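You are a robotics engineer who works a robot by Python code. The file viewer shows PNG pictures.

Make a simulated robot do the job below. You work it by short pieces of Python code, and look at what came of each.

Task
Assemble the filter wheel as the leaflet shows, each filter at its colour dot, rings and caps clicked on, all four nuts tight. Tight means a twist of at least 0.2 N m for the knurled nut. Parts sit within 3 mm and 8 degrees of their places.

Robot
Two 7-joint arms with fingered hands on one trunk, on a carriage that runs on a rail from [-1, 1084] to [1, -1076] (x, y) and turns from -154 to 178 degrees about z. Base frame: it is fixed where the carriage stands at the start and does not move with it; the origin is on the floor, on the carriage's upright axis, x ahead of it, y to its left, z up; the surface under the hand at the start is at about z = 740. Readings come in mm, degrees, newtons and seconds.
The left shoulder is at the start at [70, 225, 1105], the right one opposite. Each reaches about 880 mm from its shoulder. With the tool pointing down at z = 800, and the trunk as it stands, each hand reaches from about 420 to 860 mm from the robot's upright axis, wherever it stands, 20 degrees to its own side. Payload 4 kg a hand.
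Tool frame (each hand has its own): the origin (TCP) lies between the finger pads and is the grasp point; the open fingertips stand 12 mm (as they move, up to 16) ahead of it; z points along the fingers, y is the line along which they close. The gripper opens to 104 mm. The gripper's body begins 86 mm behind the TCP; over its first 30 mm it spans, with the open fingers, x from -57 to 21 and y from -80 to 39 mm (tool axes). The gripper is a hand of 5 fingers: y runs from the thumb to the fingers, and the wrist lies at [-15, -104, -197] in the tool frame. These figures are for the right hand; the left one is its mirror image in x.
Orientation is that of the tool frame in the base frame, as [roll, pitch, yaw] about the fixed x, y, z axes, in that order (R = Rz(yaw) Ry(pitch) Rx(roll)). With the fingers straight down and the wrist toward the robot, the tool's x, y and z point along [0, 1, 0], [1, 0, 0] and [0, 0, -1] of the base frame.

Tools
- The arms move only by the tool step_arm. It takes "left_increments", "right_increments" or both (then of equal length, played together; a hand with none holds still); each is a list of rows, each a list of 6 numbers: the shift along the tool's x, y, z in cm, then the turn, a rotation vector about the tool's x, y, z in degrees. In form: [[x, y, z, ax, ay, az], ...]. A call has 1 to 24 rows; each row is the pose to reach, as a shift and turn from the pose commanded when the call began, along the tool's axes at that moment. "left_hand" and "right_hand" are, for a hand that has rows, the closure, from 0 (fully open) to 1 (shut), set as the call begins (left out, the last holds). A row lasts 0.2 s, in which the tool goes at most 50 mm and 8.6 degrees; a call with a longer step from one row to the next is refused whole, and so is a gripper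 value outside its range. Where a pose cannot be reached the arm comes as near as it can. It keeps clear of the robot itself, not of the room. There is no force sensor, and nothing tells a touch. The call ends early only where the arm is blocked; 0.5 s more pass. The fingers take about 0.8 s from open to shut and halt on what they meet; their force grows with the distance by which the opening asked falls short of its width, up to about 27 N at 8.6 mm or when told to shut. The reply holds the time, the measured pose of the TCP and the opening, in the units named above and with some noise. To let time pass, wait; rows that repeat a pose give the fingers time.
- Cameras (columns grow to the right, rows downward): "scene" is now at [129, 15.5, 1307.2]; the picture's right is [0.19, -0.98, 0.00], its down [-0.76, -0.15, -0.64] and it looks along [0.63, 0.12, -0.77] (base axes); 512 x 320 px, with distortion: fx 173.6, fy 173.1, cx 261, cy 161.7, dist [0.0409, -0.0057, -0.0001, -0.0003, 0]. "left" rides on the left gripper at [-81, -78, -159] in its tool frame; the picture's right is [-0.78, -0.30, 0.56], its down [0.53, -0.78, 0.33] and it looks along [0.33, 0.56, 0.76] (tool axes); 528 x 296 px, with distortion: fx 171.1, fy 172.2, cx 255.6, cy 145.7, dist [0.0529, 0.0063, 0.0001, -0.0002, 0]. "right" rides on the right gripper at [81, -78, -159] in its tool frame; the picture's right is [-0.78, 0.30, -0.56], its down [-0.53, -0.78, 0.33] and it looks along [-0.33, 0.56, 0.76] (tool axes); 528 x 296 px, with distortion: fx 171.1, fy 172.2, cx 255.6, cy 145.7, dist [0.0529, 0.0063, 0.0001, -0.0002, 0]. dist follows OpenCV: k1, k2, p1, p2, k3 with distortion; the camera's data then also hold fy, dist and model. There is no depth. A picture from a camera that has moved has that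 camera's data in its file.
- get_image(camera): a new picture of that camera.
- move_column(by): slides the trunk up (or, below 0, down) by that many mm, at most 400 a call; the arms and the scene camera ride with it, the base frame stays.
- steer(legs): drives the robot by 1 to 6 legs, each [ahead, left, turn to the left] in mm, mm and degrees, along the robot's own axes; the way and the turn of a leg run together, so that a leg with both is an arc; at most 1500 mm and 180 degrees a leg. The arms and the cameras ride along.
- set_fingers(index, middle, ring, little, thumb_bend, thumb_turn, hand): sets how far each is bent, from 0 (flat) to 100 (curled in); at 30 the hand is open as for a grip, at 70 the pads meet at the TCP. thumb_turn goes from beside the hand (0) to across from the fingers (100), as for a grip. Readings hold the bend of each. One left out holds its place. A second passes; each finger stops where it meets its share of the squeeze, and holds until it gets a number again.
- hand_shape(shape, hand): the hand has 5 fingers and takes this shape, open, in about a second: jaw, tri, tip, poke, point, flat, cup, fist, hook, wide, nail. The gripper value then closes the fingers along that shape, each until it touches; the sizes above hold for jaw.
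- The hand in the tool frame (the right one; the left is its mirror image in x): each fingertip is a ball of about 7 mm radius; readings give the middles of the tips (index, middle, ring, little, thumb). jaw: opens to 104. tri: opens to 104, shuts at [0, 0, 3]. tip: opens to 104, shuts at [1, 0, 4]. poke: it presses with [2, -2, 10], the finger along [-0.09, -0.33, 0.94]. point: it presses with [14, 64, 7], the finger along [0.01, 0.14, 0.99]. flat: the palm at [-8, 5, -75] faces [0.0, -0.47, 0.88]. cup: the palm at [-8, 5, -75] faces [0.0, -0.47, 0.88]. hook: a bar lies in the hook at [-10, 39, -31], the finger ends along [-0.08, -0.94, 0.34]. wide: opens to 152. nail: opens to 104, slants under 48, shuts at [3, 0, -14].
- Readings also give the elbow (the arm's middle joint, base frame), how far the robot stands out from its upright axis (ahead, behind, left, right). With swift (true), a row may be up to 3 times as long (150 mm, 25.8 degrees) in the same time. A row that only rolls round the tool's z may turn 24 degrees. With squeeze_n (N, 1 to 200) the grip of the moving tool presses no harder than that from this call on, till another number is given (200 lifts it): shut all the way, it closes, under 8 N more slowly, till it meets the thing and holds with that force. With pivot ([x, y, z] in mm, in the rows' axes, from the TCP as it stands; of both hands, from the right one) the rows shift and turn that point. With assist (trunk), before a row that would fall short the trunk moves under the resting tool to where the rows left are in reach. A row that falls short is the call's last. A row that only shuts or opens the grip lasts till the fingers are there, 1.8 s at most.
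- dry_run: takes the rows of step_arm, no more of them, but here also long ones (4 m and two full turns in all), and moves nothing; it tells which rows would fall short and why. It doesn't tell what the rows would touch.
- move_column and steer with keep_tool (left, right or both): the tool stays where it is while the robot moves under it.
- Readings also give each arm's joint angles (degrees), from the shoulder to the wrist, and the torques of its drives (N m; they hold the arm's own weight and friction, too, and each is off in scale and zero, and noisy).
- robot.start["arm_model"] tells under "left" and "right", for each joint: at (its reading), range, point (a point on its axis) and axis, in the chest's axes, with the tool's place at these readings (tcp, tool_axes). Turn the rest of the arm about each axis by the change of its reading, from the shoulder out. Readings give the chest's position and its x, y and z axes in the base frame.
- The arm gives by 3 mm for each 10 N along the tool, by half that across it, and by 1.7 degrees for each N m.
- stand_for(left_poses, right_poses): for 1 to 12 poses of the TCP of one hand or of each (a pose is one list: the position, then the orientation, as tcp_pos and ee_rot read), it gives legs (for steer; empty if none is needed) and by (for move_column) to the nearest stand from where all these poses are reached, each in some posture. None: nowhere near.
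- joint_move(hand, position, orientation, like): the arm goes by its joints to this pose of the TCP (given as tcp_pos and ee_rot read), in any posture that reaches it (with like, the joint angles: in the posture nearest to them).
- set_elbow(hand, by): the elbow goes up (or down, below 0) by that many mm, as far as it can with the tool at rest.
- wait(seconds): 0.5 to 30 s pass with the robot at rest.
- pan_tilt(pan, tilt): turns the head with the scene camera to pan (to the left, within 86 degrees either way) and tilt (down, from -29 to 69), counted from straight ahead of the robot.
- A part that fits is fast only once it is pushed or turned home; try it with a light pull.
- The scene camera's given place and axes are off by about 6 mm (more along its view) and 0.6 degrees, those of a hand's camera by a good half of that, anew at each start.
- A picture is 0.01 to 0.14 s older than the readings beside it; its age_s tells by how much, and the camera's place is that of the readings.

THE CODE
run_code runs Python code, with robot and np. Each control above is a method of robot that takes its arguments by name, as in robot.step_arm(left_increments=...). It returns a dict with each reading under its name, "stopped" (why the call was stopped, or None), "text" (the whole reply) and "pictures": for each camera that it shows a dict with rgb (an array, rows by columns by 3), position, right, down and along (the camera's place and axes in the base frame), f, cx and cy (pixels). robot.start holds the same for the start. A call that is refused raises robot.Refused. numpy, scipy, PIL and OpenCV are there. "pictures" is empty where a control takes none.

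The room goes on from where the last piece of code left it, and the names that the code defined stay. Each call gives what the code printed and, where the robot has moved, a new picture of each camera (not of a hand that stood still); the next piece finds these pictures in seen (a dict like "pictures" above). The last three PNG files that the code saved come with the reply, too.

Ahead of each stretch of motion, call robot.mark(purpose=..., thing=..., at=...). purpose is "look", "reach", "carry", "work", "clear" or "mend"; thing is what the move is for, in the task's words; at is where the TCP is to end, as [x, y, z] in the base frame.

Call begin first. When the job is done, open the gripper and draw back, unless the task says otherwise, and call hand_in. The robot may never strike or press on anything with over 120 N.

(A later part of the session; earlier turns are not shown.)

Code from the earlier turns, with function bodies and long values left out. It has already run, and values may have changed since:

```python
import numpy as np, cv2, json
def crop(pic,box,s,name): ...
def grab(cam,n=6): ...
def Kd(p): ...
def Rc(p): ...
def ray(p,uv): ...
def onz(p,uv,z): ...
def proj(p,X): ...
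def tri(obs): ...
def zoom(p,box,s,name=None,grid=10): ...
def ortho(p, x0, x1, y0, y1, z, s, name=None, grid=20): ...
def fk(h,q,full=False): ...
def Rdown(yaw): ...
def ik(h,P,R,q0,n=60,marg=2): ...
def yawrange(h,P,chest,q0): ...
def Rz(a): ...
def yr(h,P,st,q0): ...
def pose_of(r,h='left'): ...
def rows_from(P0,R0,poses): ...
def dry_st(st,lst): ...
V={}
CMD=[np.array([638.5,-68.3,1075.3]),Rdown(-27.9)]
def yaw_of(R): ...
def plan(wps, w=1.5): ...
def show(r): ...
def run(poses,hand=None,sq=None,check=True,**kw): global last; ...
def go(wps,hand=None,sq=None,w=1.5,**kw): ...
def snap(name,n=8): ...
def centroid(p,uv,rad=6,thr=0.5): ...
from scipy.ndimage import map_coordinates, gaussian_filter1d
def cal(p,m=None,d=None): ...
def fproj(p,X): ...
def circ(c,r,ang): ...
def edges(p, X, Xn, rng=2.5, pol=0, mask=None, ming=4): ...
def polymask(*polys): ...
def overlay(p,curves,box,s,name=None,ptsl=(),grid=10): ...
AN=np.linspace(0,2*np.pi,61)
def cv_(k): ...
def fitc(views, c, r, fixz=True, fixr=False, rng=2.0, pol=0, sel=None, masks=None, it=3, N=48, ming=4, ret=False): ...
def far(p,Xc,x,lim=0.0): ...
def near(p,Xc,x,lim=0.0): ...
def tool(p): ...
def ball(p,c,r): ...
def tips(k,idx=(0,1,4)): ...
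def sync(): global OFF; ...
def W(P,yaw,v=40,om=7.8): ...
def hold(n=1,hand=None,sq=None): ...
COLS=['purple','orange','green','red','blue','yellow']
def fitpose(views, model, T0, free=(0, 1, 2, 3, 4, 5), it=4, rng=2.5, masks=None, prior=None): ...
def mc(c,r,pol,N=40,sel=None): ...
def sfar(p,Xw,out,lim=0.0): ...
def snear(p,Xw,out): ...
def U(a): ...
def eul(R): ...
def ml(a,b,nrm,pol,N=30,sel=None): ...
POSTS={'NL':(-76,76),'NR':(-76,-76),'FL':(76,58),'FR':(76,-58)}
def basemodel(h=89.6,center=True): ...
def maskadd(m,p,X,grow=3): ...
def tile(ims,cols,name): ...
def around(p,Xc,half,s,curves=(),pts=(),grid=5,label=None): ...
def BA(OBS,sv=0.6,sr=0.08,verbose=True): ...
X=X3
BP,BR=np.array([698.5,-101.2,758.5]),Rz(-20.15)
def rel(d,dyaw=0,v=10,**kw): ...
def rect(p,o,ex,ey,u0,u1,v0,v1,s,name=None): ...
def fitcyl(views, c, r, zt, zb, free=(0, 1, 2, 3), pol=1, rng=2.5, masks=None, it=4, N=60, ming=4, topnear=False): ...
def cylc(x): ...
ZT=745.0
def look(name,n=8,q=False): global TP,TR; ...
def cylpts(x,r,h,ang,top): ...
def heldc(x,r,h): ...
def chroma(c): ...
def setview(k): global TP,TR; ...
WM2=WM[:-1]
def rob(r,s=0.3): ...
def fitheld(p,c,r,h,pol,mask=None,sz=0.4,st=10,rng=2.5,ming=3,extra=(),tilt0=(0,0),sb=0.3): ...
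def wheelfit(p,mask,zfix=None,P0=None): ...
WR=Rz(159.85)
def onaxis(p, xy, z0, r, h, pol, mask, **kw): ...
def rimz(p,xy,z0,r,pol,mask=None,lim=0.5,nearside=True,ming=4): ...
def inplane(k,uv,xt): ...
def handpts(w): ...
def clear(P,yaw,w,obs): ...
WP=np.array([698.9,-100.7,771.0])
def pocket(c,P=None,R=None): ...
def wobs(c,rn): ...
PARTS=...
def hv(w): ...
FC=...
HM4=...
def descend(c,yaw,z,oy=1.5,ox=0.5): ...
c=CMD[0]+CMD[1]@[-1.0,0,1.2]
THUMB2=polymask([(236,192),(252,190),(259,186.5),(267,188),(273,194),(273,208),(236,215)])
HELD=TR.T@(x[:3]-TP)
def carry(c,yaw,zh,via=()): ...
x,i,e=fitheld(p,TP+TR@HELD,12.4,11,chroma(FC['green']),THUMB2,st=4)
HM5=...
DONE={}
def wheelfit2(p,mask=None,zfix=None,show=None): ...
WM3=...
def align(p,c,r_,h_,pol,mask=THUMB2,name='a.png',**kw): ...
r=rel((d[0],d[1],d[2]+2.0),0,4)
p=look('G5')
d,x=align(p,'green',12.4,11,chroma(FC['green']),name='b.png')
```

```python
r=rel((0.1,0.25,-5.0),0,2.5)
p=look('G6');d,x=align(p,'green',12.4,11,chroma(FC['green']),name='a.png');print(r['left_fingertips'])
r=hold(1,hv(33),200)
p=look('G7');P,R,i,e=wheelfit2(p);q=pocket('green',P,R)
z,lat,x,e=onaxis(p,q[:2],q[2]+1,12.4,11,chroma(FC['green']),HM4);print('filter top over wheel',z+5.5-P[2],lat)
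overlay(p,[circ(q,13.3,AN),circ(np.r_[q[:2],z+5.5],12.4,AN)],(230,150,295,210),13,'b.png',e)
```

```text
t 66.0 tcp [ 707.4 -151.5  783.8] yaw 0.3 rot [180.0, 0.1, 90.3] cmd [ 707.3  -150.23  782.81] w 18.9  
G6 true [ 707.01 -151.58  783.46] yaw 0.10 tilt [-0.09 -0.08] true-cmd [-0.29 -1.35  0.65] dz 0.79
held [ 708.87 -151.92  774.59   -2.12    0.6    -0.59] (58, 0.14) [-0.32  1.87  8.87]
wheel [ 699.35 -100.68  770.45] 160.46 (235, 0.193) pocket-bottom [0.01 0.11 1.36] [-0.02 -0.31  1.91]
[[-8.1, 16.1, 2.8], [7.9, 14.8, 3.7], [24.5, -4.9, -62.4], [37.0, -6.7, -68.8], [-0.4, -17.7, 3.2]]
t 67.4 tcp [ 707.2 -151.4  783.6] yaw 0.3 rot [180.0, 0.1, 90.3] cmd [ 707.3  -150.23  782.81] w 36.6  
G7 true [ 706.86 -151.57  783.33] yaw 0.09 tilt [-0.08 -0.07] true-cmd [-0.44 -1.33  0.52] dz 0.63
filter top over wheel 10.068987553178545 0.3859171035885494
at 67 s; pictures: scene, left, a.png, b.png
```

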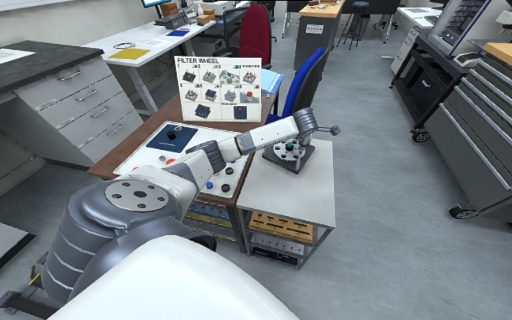

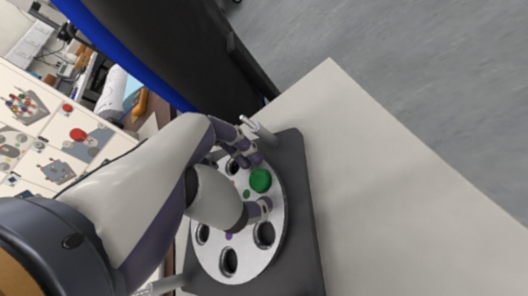

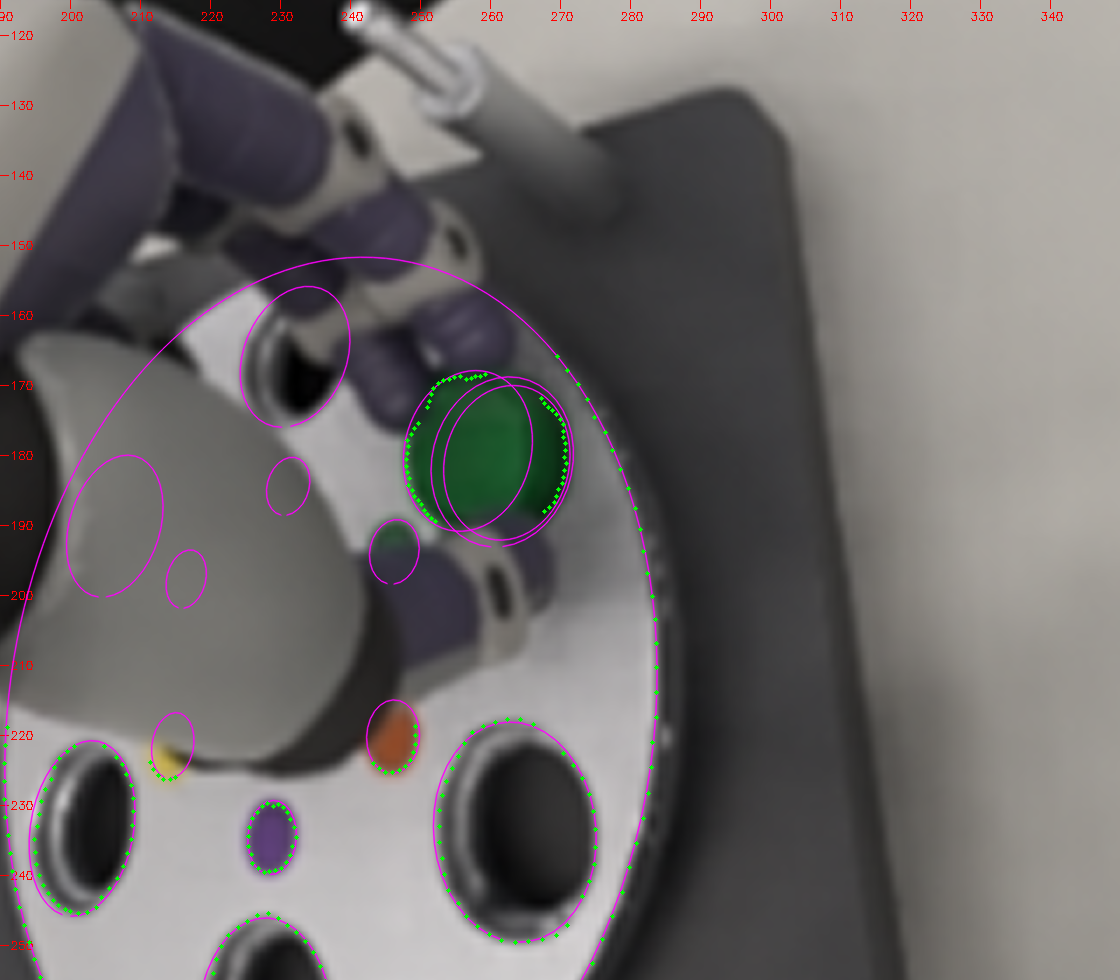

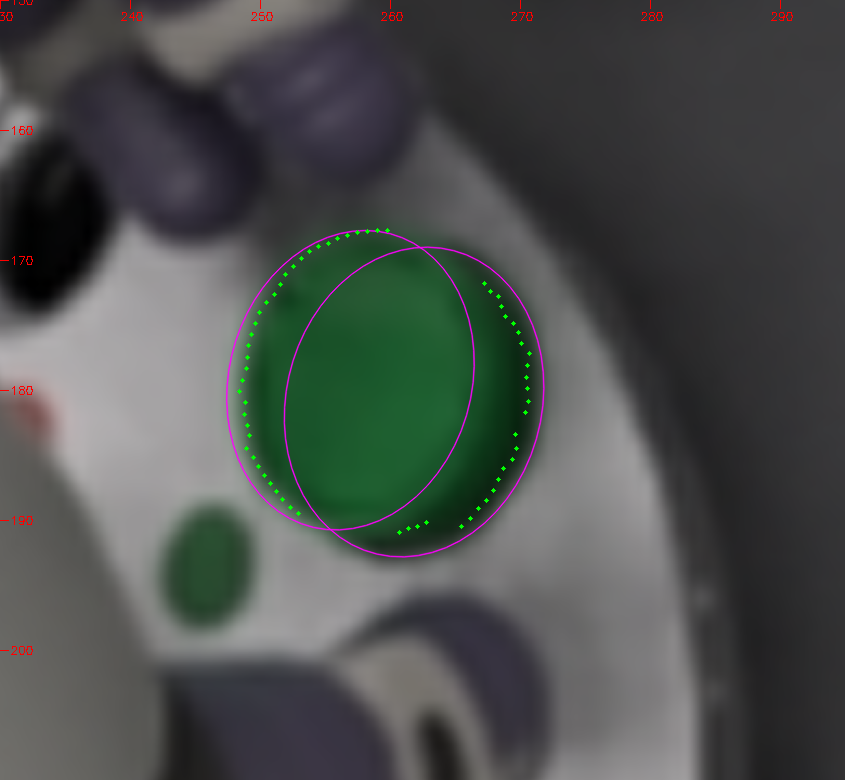

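```python
print('far rim',rimz(p,q,q[2]+8,12.2,chroma(FC['green']),nearside=False,lim=0.3)[0]-P[2],rimz(p,q,q[2]+8,12.4,1,nearside=False,lim=0.3)[0]-P[2])
ims=[]
for k,c in (('G7','orange'),('G7','purple'),('M10','orange'),('M10','purple')):
    pp=cal(V[k]);PP,RR,_,_=wheelfit2(pp);qq=pocket(c,PP,RR)
    ims.append(around(pp,qq,19,12,[circ(qq,13.2,AN),circ(qq-[0,0,3],12.9,AN)[::1]],label=k))
    d=qq[:2]-pp['position'][:2];L=np.linalg.norm(d);d/=L;s=np.arange(-17,17.1,0.5)
    u=fproj(pp,qq+np.outer(s,np.r_[d,0]));g=map_coordinates(pp['rgb'].mean(2),[u[:,1],u[:,0]],order=3)
    print(k,c,'tan',L/(pp['position'][2]-qq[2]),' '.join('%g:%d'%(a,b) for a,b in zip(s,g) if a>4 or a<-9))
tile(ims,2,'a.png')
```

```text
far rim 8.36762715400107 8.088686920986106
G7 orange tan 0.6144130305455827 -17:185 -16.5:186 -16:187 -15.5:188 -15:183 -14.5:166 -14:140 -13.5:108 -13:79 -12.5:59 -12:51 -11.5:48 -11:49 -10.5:50 -10:50 -9.5:50 4.5:19 5:24 5.5:31 6:39 6.5:50 7:65 7.5:84 8:101 8.5:110 9:110 9.5:104 10:96 10.5:89 11:85 11.5:88 12:100 12.5:122 13:146 13.5:165 14:177 14.5:184 15:187 15.5:188 16:188 16.5:188 17:187
G7 purple tan 0.910366084664611 -17:198 -16.5:199 -16:201 -15.5:200 -15:194 -14.5:178 -14:155 -13.5:126 -13:97 -12.5:72 -12:56 -11.5:48 -11:45 -10.5:44 -10:45 -9.5:44 4.5:32 5:40 5.5:50 6:62 6.5:74 7:83 7.5:86 8:84 8.5:80 9:74 9.5:68 10:65 10.5:68 11:77 11.5:90 12:107 12.5:126 13:146 13.5:163 14:177 14.5:187 15:192 15.5:194 16:194 16.5:193 17:192
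M10 orange tan 0.3298172101018616 -17:186 -16.5:187 -16:187 -15.5:188 -15:188 -14.5:181 -14:165 -13.5:147 -13:127 -12.5:102 -12:74 -11.5:53 -11:43 -10.5:42 -10:43 -9.5:44 4.5:32 5:31 5.5:31 6:30 6.5:30 7:30 7.5:35 8:49 8.5:72 9:103 9.5:131 10:145 10.5:142 11:130 11.5:117 12:112 12.5:119 13:135 13.5:147 14:151 14.5:151 15:149 15.5:148 16:147 16.5:146 17:145
M10 purple tan 0.4905926567014018 -17:179 -16.5:179 -16:180 -15.5:181 -15:180 -14.5:174 -14:159 -13.5:134 -13:102 -12.5:72 -12:52 -11.5:41 -11:39 -10.5:41 -10:43 -9.5:43 4.5:19 5:19 5.5:20 6:22 6.5:28 7:41 7.5:60 8:85 8.5:112 9:134 9.5:139 10:125 10.5:104 11:90 11.5:87 12:97 12.5:118 13:142 13.5:160 14:172 14.5:179 15:183 15.5:184 16:183 16.5:182 17:181
at 67 s; pictures: a.png
```

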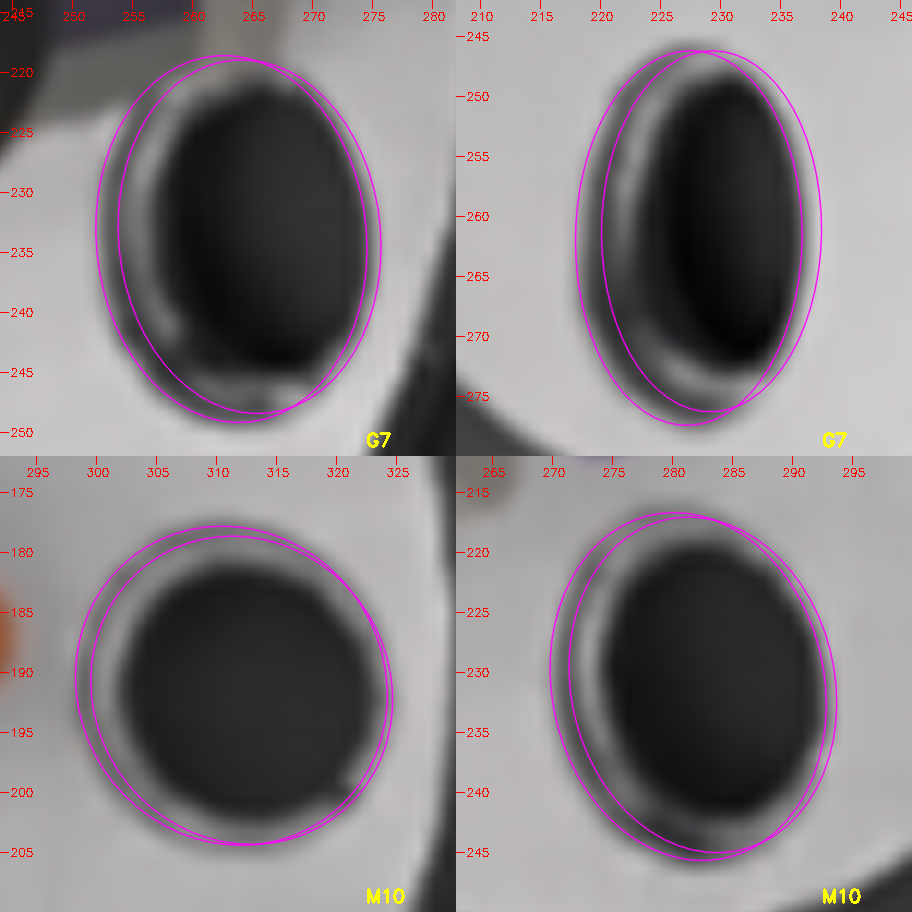

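```python
DONE['green']=(12.5,8.5)
PARTS['orange']=(447.3,484.2);PARTS['red']=(447.2,424.3)
def reach(c,yaw,w,zh=781,zc=857):
    s=CMD[0];y0=yaw_of(CMD[1]);tg=np.array([c[0],c[1],0.])-Rdown(yaw)@[0,1.3,0]
    d=tg-np.r_[s[:2],0];L=np.linalg.norm(d);u=d/L;f=min(0.75,200/L)
    wp=[(s+[0,0,12],CMD[1],12),(np.r_[s[:2],zc],CMD[1],35),(np.r_[(s+u*L*f)[:2],zc],y0+(yaw-y0)*f,44),W(tg+[0,0,zh+30],yaw,44),W(tg+[0,0,zh],yaw,22)]
    ps=plan(wp)
    return run(ps,hand=None if w is None else hv(w),sq=200)
robot.mark(purpose='reach',thing='orange filter',at=[447.3,484.2,759.5])
OFF=np.array([0.,0.,0.5])
r=reach(PARTS['orange'],-60,None)
p=look('O1');sync()
x,i,e=fitcyl([p],PARTS['orange'],12.3,756,745,free=(0,1),pol=chroma(FC['orange']),masks=[HM4],rng=3.5);print(x,i,TR.T@(np.r_[x[:2],750.5]-TP))
overlay(p,cylc(x)+tips('O1'),(210,120,330,250),8,'a.png',e)
```

```text
t 72.5 tcp [446.6 485.9 781.4] yaw -59.9 rot [-179.8, -0.1, 30.1] cmd [446.65 485.33 780.5 ] w 32.3  
O1 true [445.58 485.56 781.61] yaw -59.96 tilt [0.22 0.26] true-cmd [-1.07  0.23  1.11] dz -0.49
[446.36 483.75  12.3  756.   745.  ] (58, 0.11) [-0.4   2.02 31.1 ]
at 73 s; pictures: scene, left, a.png
```

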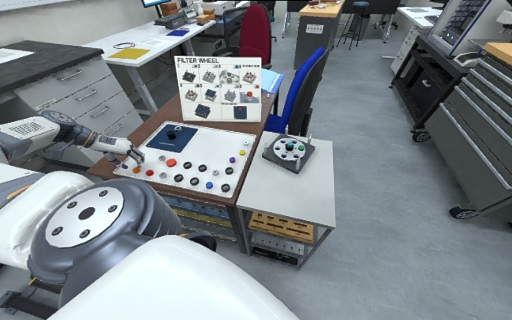

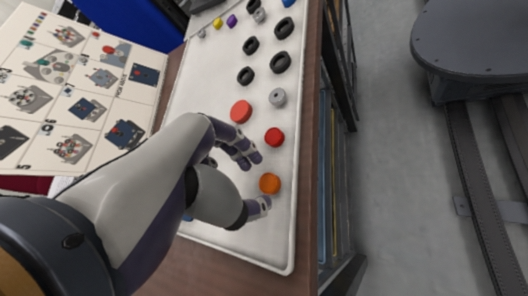

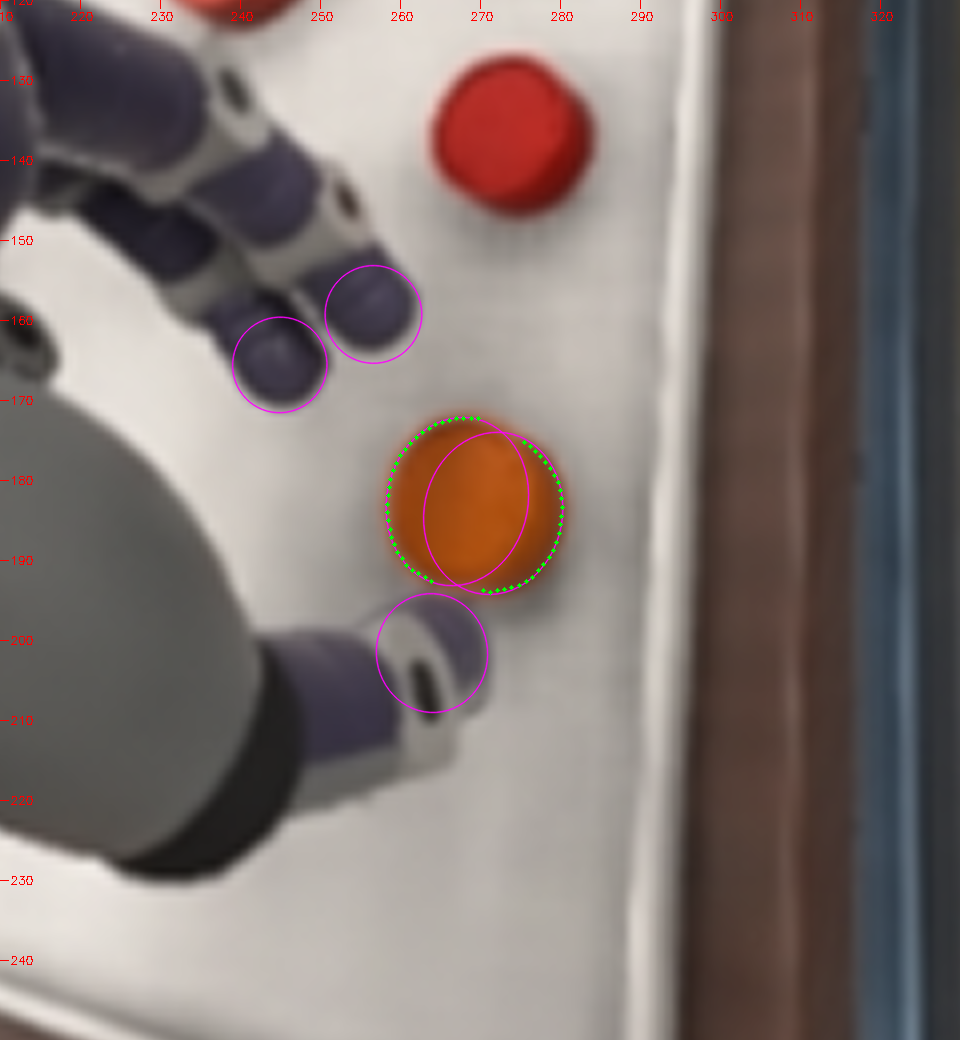

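```python
def grip(nm,x,yaw,r_,h_,pol,z=759.3,sq=6,mask=None,oy=1.2,ox=-0.3):
    global HELD
    r=descend(x,yaw,z,oy,ox)
    r=hold(1,1.0,sq);print(r['left_fingertips'])
    p=look(nm+'g');sync()
    xx,i,e=fitheld(p,np.r_[(TP+TR@[ox,oy,0])[:2],ZT+h_/2],r_,h_,pol,THUMB2 if mask is None else mask,st=2);HELD=TR.T@(xx[:3]-TP);print('held',xx,i,HELD)
    overlay(p,heldc(xx,r_,h_),(230,150,290,210),9,'c.png',e)
    return r
r=grip('O',x,-60,12.4,11,chroma(FC['orange']))
assert 15<r['left_gripper_width']<25
robot.mark(purpose='carry',thing='orange filter to its pocket',at=list(pocket('orange')+[0,0,13]))
OFF=np.array([0.2,-0.3,0.0])
r=carry(pocket('orange'),-60,792)
p=look('O4');sync();d,x=align(p,'orange',12.4,11,chroma(FC['orange']))
```

```text
t 73.8 tcp [447.3 483.9 759.9] yaw -59.9 rot [-179.9, -0.2, 30.1] cmd [447.09 484.71 758.19] w 32.3  
t 75.0 tcp [447.3 484.  759.6] yaw -59.9 rot [-179.8, -0.3, 30.1] cmd [447.09 484.71 758.19] w 20.1  
[[-8.5, 17.3, 4.0], [8.9, 17.0, 4.3], [25.0, -7.2, -57.9], [35.4, -8.5, -63.7], [-0.2, -17.6, 3.2]]
Og true [446.76 485.09 758.95] yaw -60.00 tilt [0.15 0.34] true-cmd [-0.33  0.39  0.76] dz 1.52
held [447.94 482.84 750.5    0.17  -0.13  -0.02] (62, 0.08) [-0.15  2.57  8.44]
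t 79.9 tcp [ 658.  -131.6  791.8] yaw -60.0 rot [-179.9, 0.0, 30.0] cmd [ 657.47 -131.55  792.  ] w 18.9  
O4 true [ 657.32 -130.4   791.81] yaw -60.06 tilt [-0.04 -0.02] true-cmd [-0.16  1.15 -0.19] dz -0.02
held [ 658.73 -132.49  783.41   -0.88   -0.57    0.25] (56, 0.16) [0.19 2.51 8.4 ]
wheel [ 698.94 -100.68  770.91] 161.43 (219, 0.193) pocket-bottom [ 1.02 -2.65 -7.  ] [ 0.97 -2.67 -6.91]
at 80 s; pictures: scene, left, c.png, a.png
```

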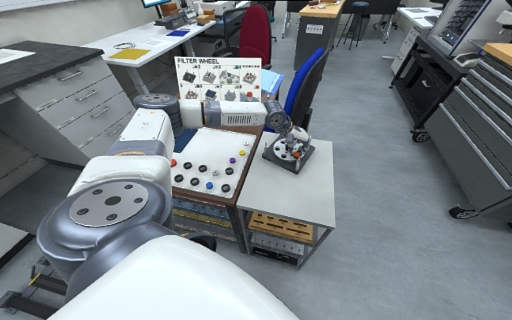

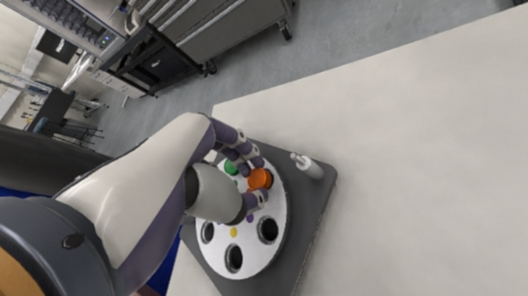

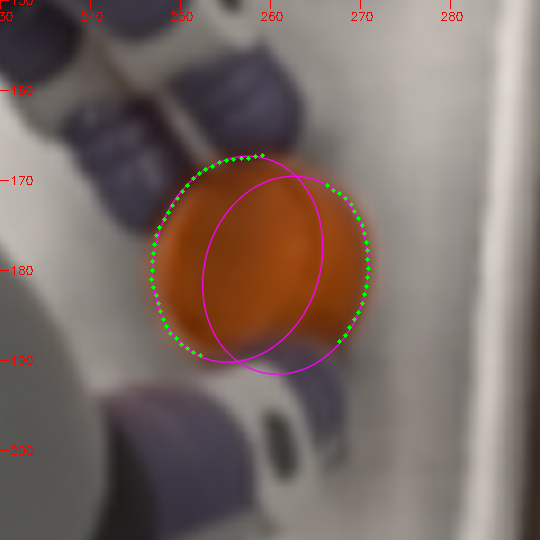

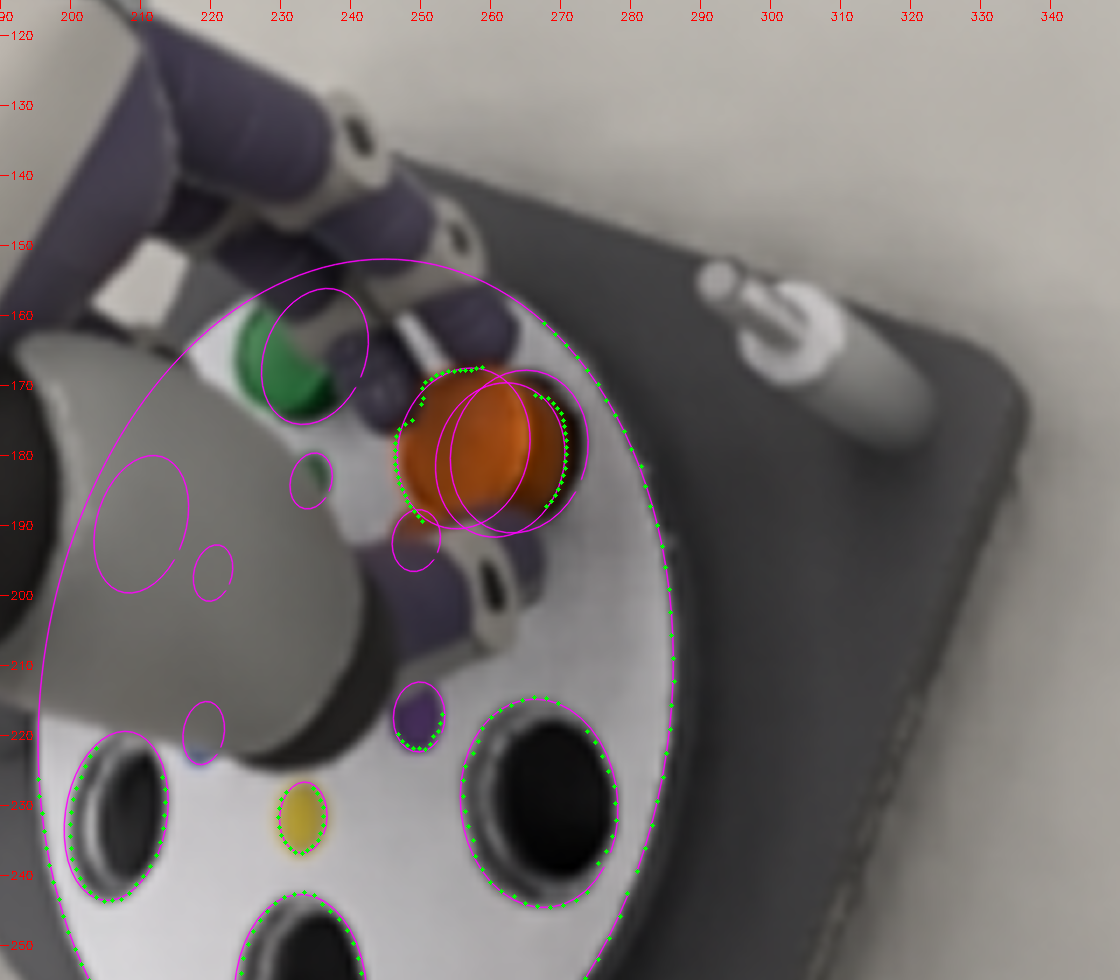

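```python
WR=Rz(161.4)
r=rel((d[0]*1.1,d[1]*1.1,d[2]+2.5),0,4)
p=look('O5');d,x=align(p,'orange',12.4,11,chroma(FC['orange']))
```

```text
t 80.9 tcp [ 659.1 -135.4  788.3] yaw -60.0 rot [-179.9, 0.0, 30.0] cmd [ 658.57 -134.47  787.54] w 18.9  
O5 true [ 659.04 -135.25  787.75] yaw -60.02 tilt [0.   0.05] true-cmd [ 0.48 -0.78  0.21] dz 1.27
held [ 660.52 -137.47  779.34    1.     -2.15    0.08] (57, 0.14) [0.17 2.67 8.42]
wheel [ 699.86 -102.32  770.48] 161.32 (230, 0.193) pocket-bottom [-0.08  0.59 -3.36] [-0.33  0.36 -2.84]
at 81 s; pictures: scene, left, a.png
```

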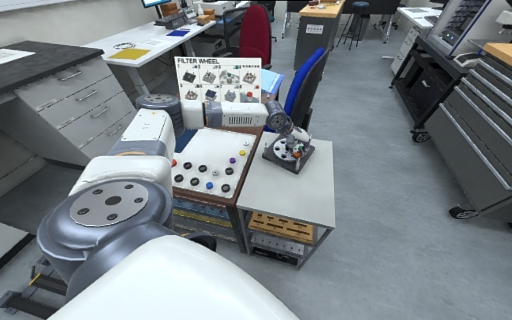

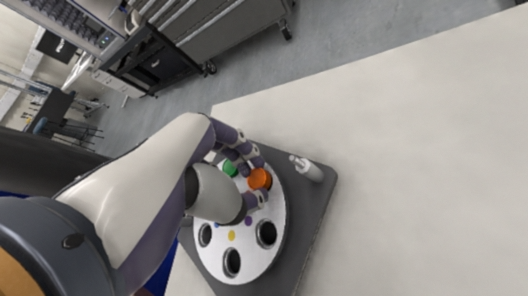

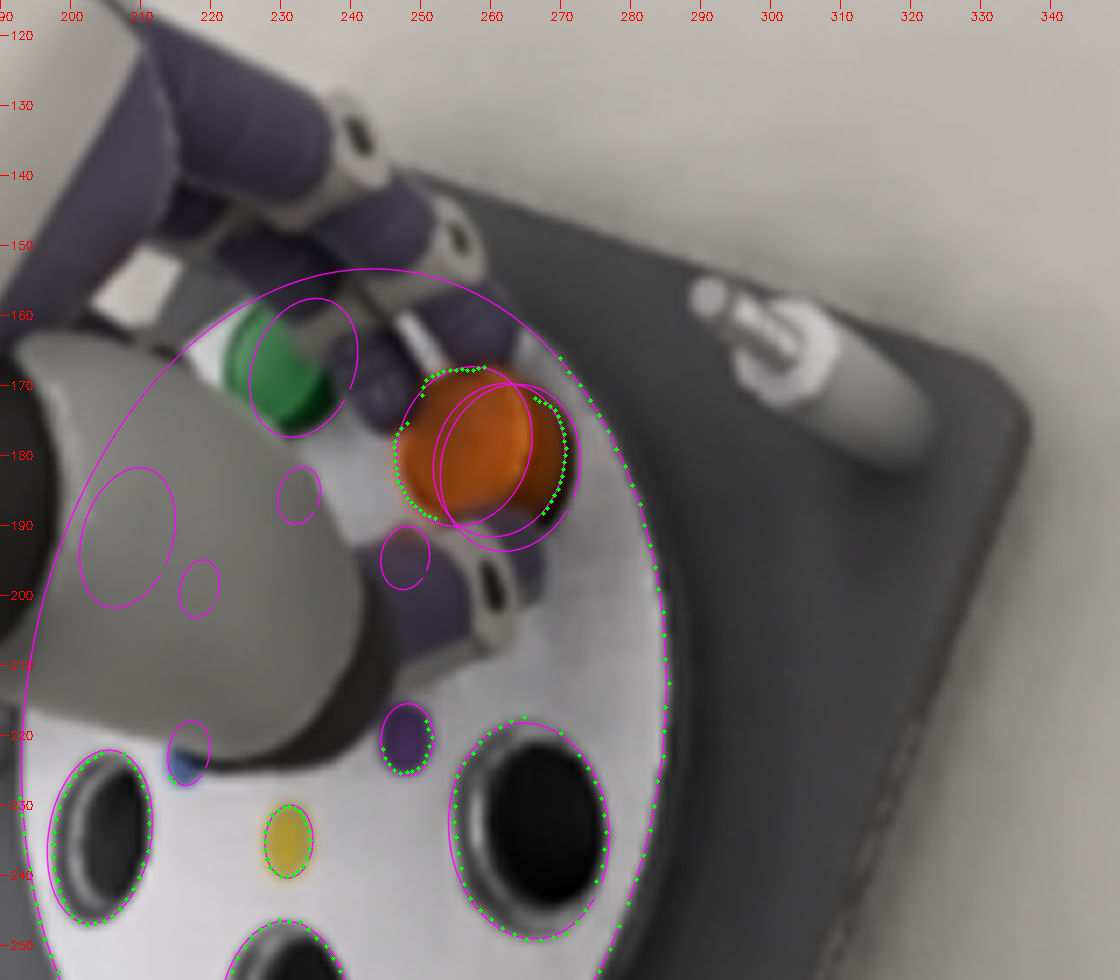

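```python
def setin(c,d,extra=1.2,w=31):
    r=rel((d[0],d[1],d[2]-extra),0,2.5)
    p=look(c+'6');dd,x=align(p,c,12.4,11,chroma(FC[c]),name='a.png')
    if dd[2]<0.3: print('NOT IN');return False
    r=hold(1,hv(w),200)
    global WR
    p=look(c+'7');P,R,i,e=wheelfit2(p);q=pocket(c,P,R);WR=R
    z=rimz(p,q,q[2]+8,12.3,chroma(FC[c]),nearside=False,lim=0.3)[0];print('top over wheel',z-P[2],'wheel yaw',eul(R)[2])
    overlay(p,[circ(q,13.3,AN),circ(np.r_[q[:2],z],12.4,AN)],(230,150,295,210),11,'b.png');DONE[c]=(12.5,8.5);return True
setin('orange',d)
```

```text
t 81.7 tcp [ 658.7 -132.3  783.4] yaw -59.9 rot [-179.9, 0.0, 30.1] cmd [ 658.37 -134.    783.24] w 18.7  
orange6 true [ 658.15 -132.87  783.57] yaw -60.00 tilt [-0.07  0.03] true-cmd [-0.21  1.13  0.32] dz -0.39
held [ 660.08 -135.74  775.07   -0.46    0.54   -0.31] (56, 0.11) [0.24 3.46 8.49]
wheel [ 699.19 -100.91  769.88] 161.39 (231, 0.206) pocket-bottom [0.   0.36 0.31] [-0.6  -0.11  1.43]
t 83.9 tcp [ 658.9 -135.1  783.1] yaw -59.9 rot [180.0, 0.0, 30.1] cmd [ 658.37 -134.    783.24] w 32.6  
orange7 true [ 659.12 -133.81  783.15] yaw -59.97 tilt [ 0.02 -0.04] true-cmd [ 0.75  0.19 -0.09] dz -0.11
top over wheel 7.504211498114842 wheel yaw 160.97222688386984
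at 84 s; pictures: scene, left, a.png, b.png
```

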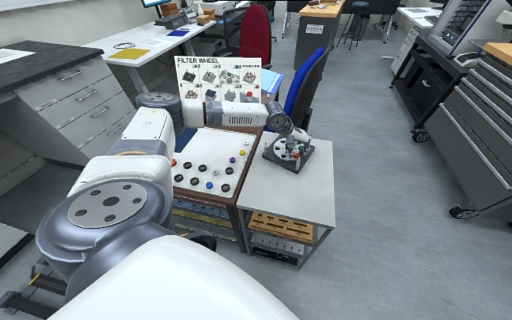

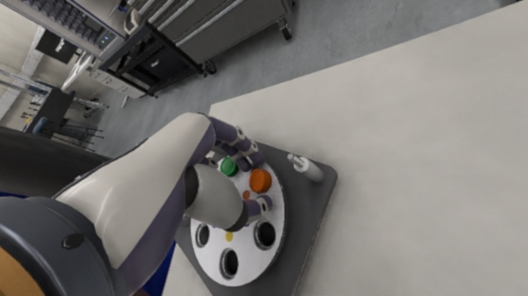

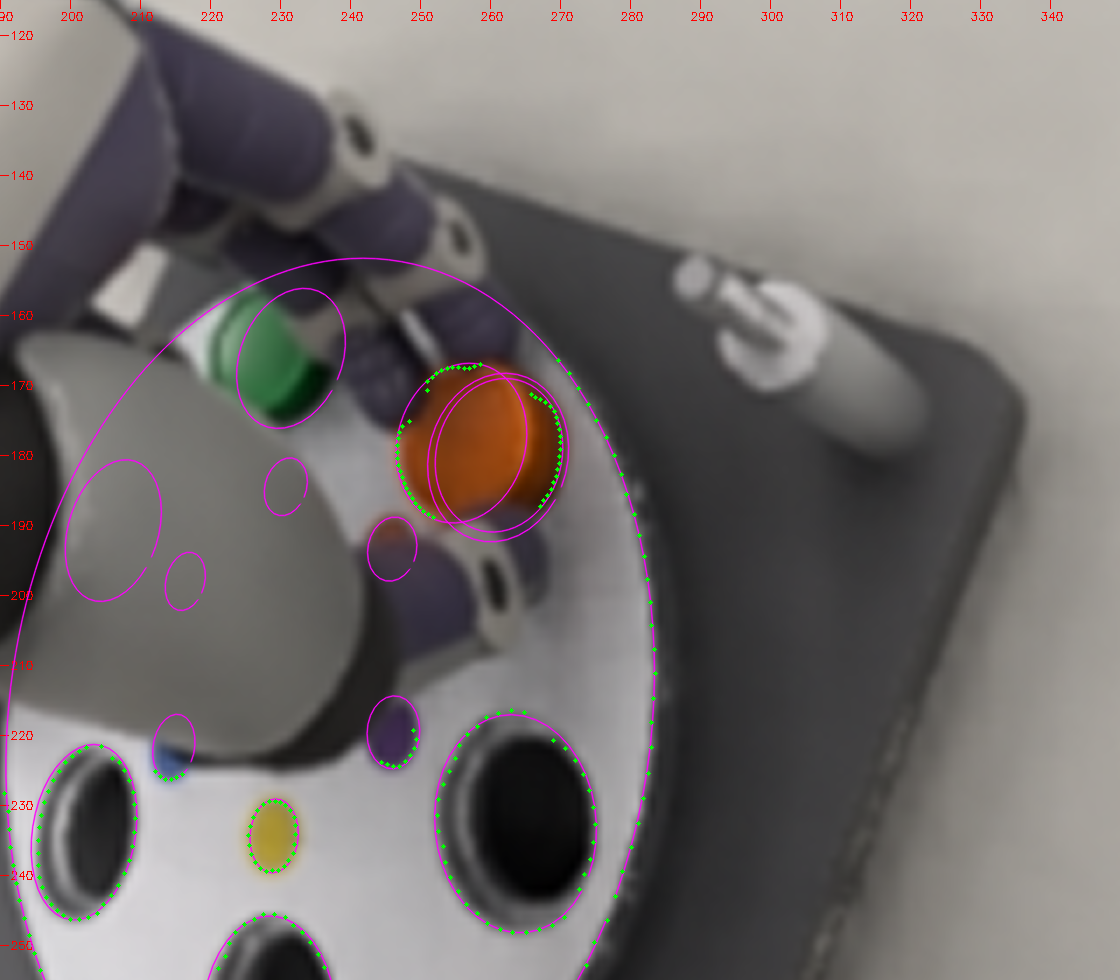

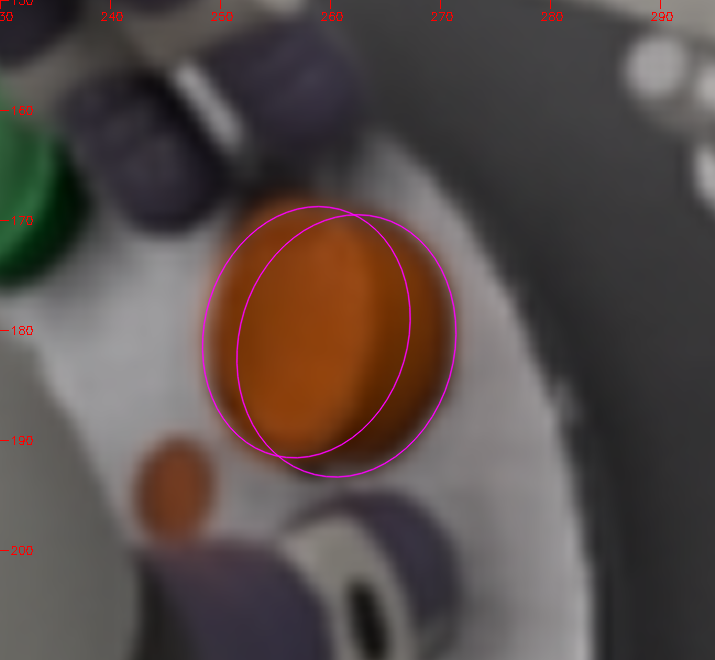

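```python
def enh(k,box,s,g=1.8,curves=()):
    p=cal(V[k]);q=dict(p);q['rgb']=np.clip(p['rgb'].astype(float)*g,0,255).astype(np.uint8);return overlay(q,curves,box,s,None,(),5)
look('orange7b',16)
ims=[enh(k,(240,160,280,200),11) for k in ('Og','orange6','orange7b','G3','G6','G7')];tile(ims,3,'a.png')
p=setview('orange7b');P,R,i,e=wheelfit2(p);q=pocket('orange',P,R)
x,i,e=fitheld(p,q+[0,0,3.5],12.4,11,chroma(FC['orange']),None,sz=1,st=20,extra=[(12.2,True,'near',-1)],rng=3.5);print(x,i,x[:3]-q)
overlay(p,heldc(x,12.4,11)+[circ(q,13.2,AN)],(240,160,280,200),18,'b.png',e)
```

```text
orange7b true [ 659.12 -133.81  783.15] yaw -59.97 tilt [ 0.02 -0.04] true-cmd [ 0.75  0.19 -0.09] dz -0.11
[ 659.9  -135.58  773.76   -5.45   12.4    -0.34] (99, 0.15) [ 0.21 -0.55  3.3 ]
at 84 s; pictures: a.png, b.png
```

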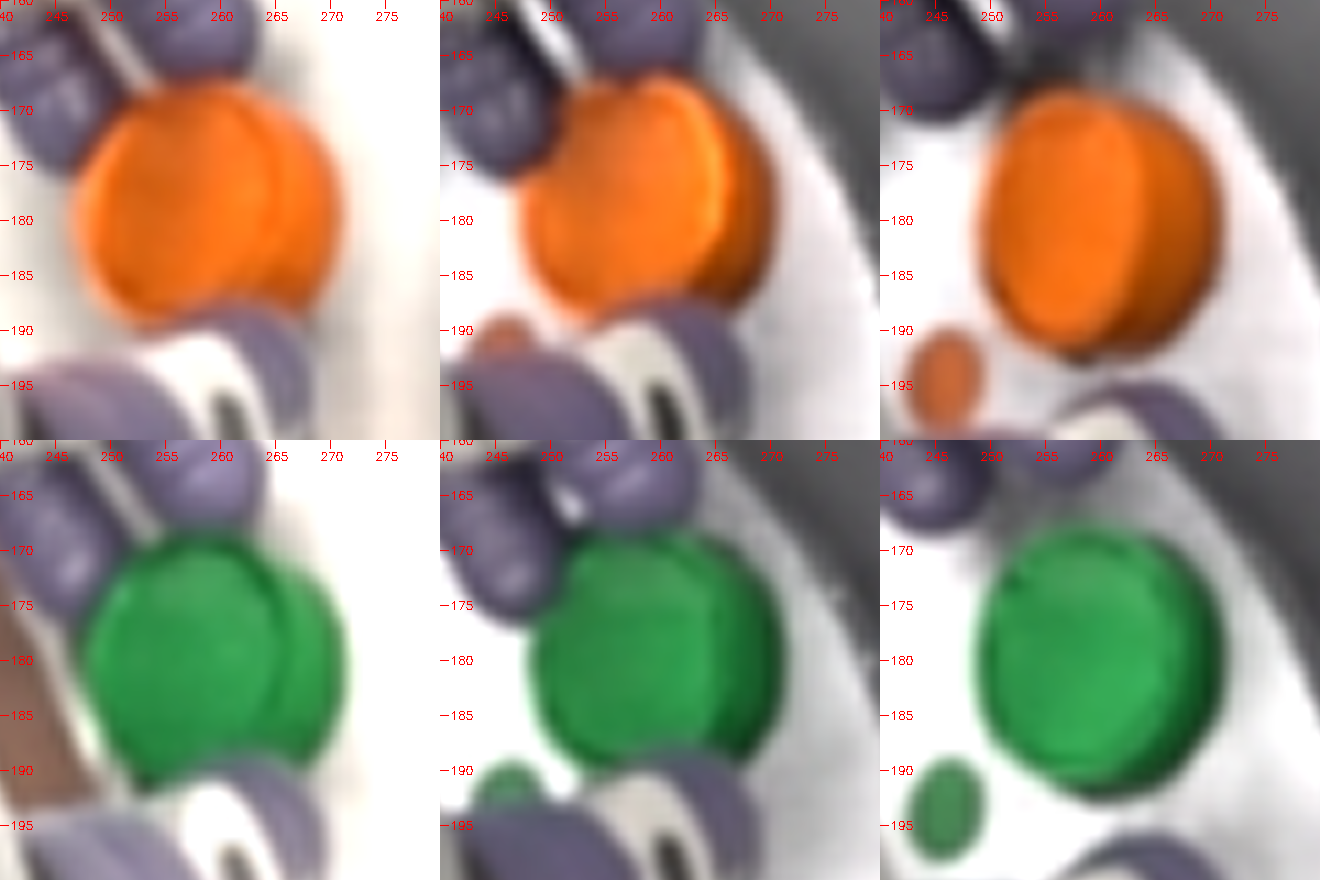

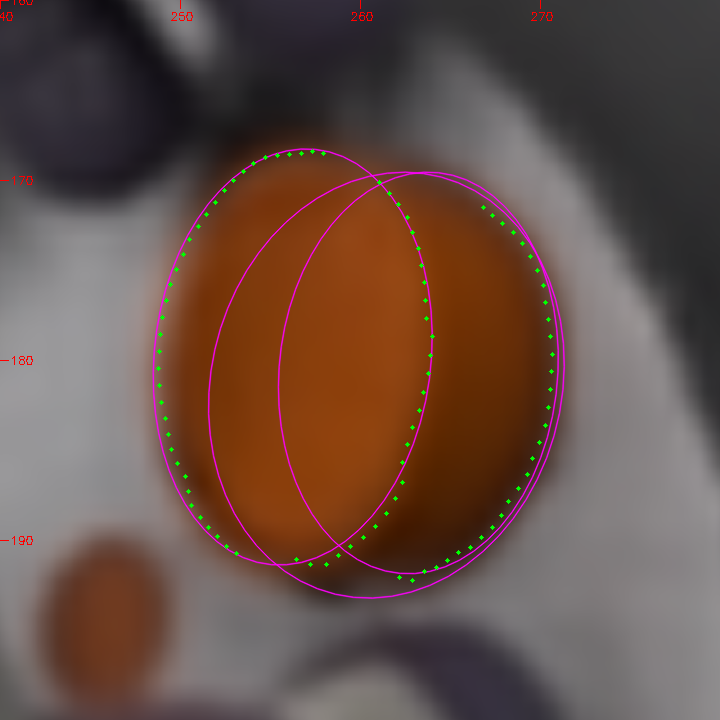

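```python
robot.mark(purpose='mend',thing='orange filter caught on the rim of its pocket',at=[649,-116,788])
c=CMD[0].copy();Rr=CMD[1]
c1=c+Rr@[-0.5,-21.7,0];c2=c1+Rr@[2.5,0,0]
Z=lambda q,z:np.r_[q[:2],z]
r=go([(Z(c,798.5),Rr,10),(Z(c1,798.5),Rr,14),(Z(c1,791.5),Rr,4),(Z(c2,790),Rr,1.5),(Z(c2,787.5),Rr,1.5)],w=1)
p=look('O8');print(r['left_fingertips'])
P,R,i,e=wheelfit2(p,HM4);q=pocket('orange',P,R);print(P,eul(R),TP[2]-P[2])
overlay(p,[circ(q,13.2,AN),circ(q+[0,0,7],12.4,AN)],(225,135,295,200),12,'a.png')
```

```text
t 86.4 tcp [ 649.1 -116.   792.3] yaw -60.1 rot [179.4, 0.0, 29.9] cmd [ 649.25 -114.2   787.5 ] w 31.8  
O8 true [ 649.32 -114.85  792.53] yaw -59.96 tilt [ 0.31 -0.57] true-cmd [ 0.07 -0.64  5.03] dz -0.53
[[-9.2, 21.7, 3.5], [9.7, 23.5, 4.1], [25.2, -7.1, -55.2], [36.4, -8.1, -62.0], [0.1, -23.2, 3.2]]
[ 698.09 -101.23  772.07] [  0.     0.   160.22] 20.462417989036567
at 86 s; pictures: scene, left, a.png
```

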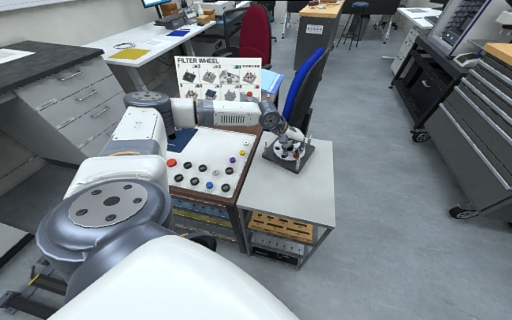

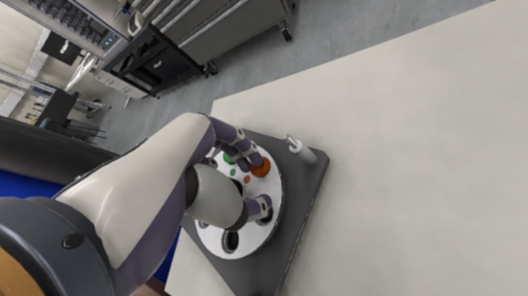

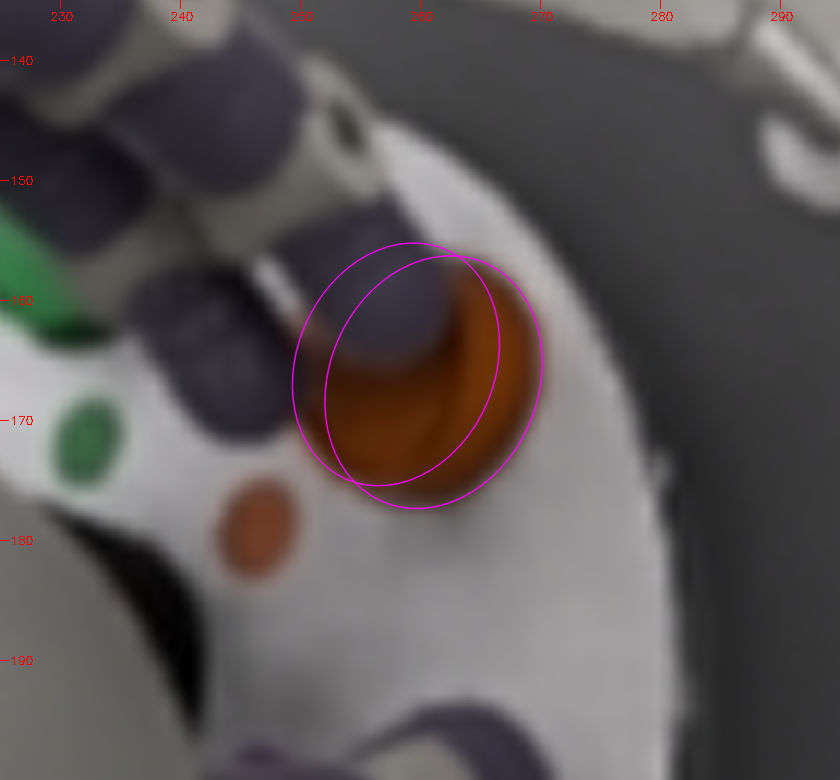

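```python
qt=TR.T@(q-TP);print('pocket in tool',qt)
c=CMD[0].copy();c1=c+Rr@[qt[0]-15.2+9.0,0,0];c2=c1+Rr@[3.5,0,0]
r=go([(Z(c,795),Rr,5),(Z(c1,795),Rr,8),(Z(c1,792),Rr,3),(Z(c2,788),Rr,1.5)],w=1)
p=look('O9');print(r['left_fingertips'])
P,R,i,e=wheelfit2(p,HM4);q=pocket('orange',P,R);print(P,eul(R),TP[2]-P[2],TR.T@(q-TP))
overlay(p,[circ(q,13.2,AN),circ(q+[0,0,7],12.4,AN)],(225,135,295,200),12,'a.png')
```

```text
pocket in tool [-2.33 21.62 20.71]
t 88.8 tcp [ 643.8 -119.   791.4] yaw -60.1 rot [179.7, 0.0, 29.9] cmd [ 644.89 -116.72  788.  ] w 32.2  
O9 true [ 642.94 -118.14  791.05] yaw -60.23 tilt [ 0.15 -0.13] true-cmd [-1.95 -1.42  3.05] dz 0.81
[[-8.4, 23.9, 4.3], [9.2, 22.1, 2.4], [25.2, -7.1, -55.2], [36.4, -8.1, -62.0], [0.1, -23.2, 3.2]]
[ 696.45 -101.34  774.71] [  0.     0.   160.82] 16.339198998294705 [ 3.54 21.94 16.41]
at 89 s; pictures: scene, left, a.png
```

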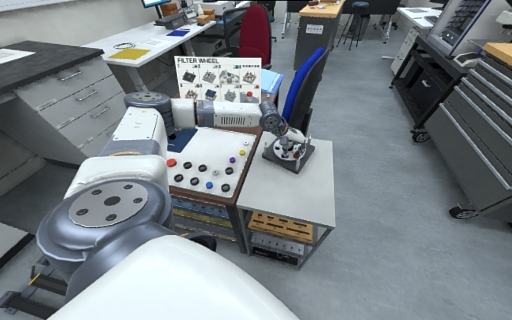

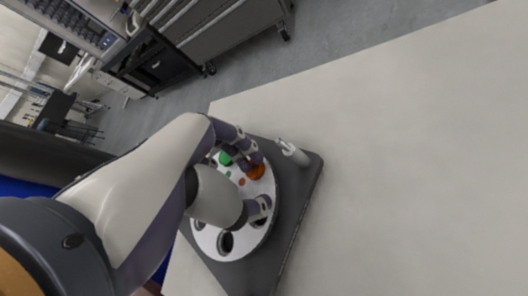

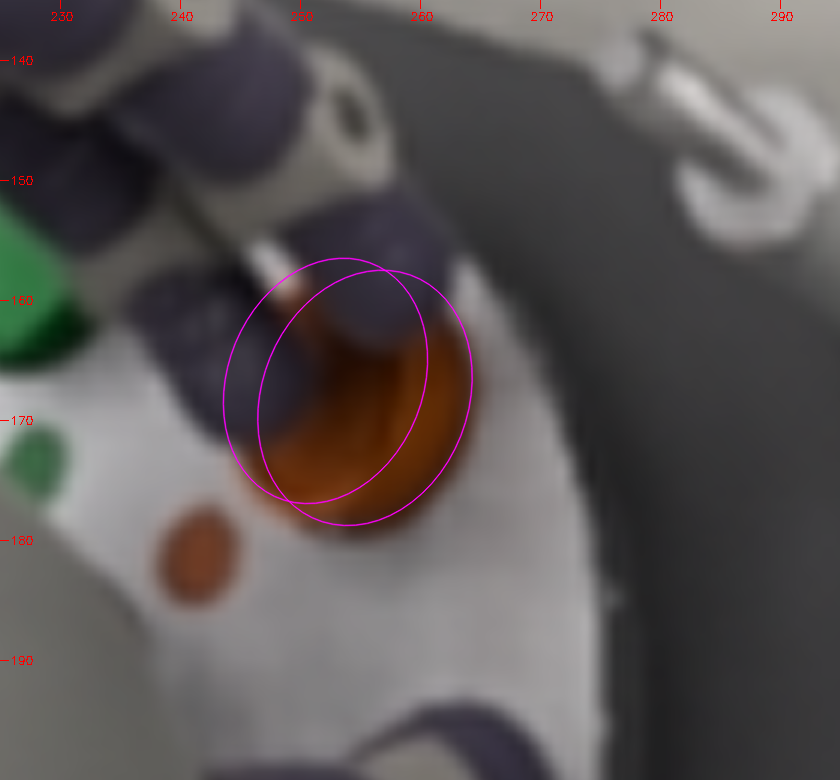

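```python
p=look('O10',16)
overlay(p,[m_[0]@WR.T+WP for m_ in WM3]+[m_[0]@BR.T+BP for m_ in basemodel(center=False)]+[circ(X['NRs'],6.6,AN)],(180,110,340,280),7,'a.png')
tile([enh('O8',(235,145,280,190),13),enh('O10',(230,145,275,190),13)],2,'b.png')
```

```text
O10 true [ 642.94 -118.14  791.05] yaw -60.23 tilt [ 0.15 -0.13] true-cmd [-1.95 -1.42  3.05] dz 0.81
at 89 s; pictures: a.png, b.png
```

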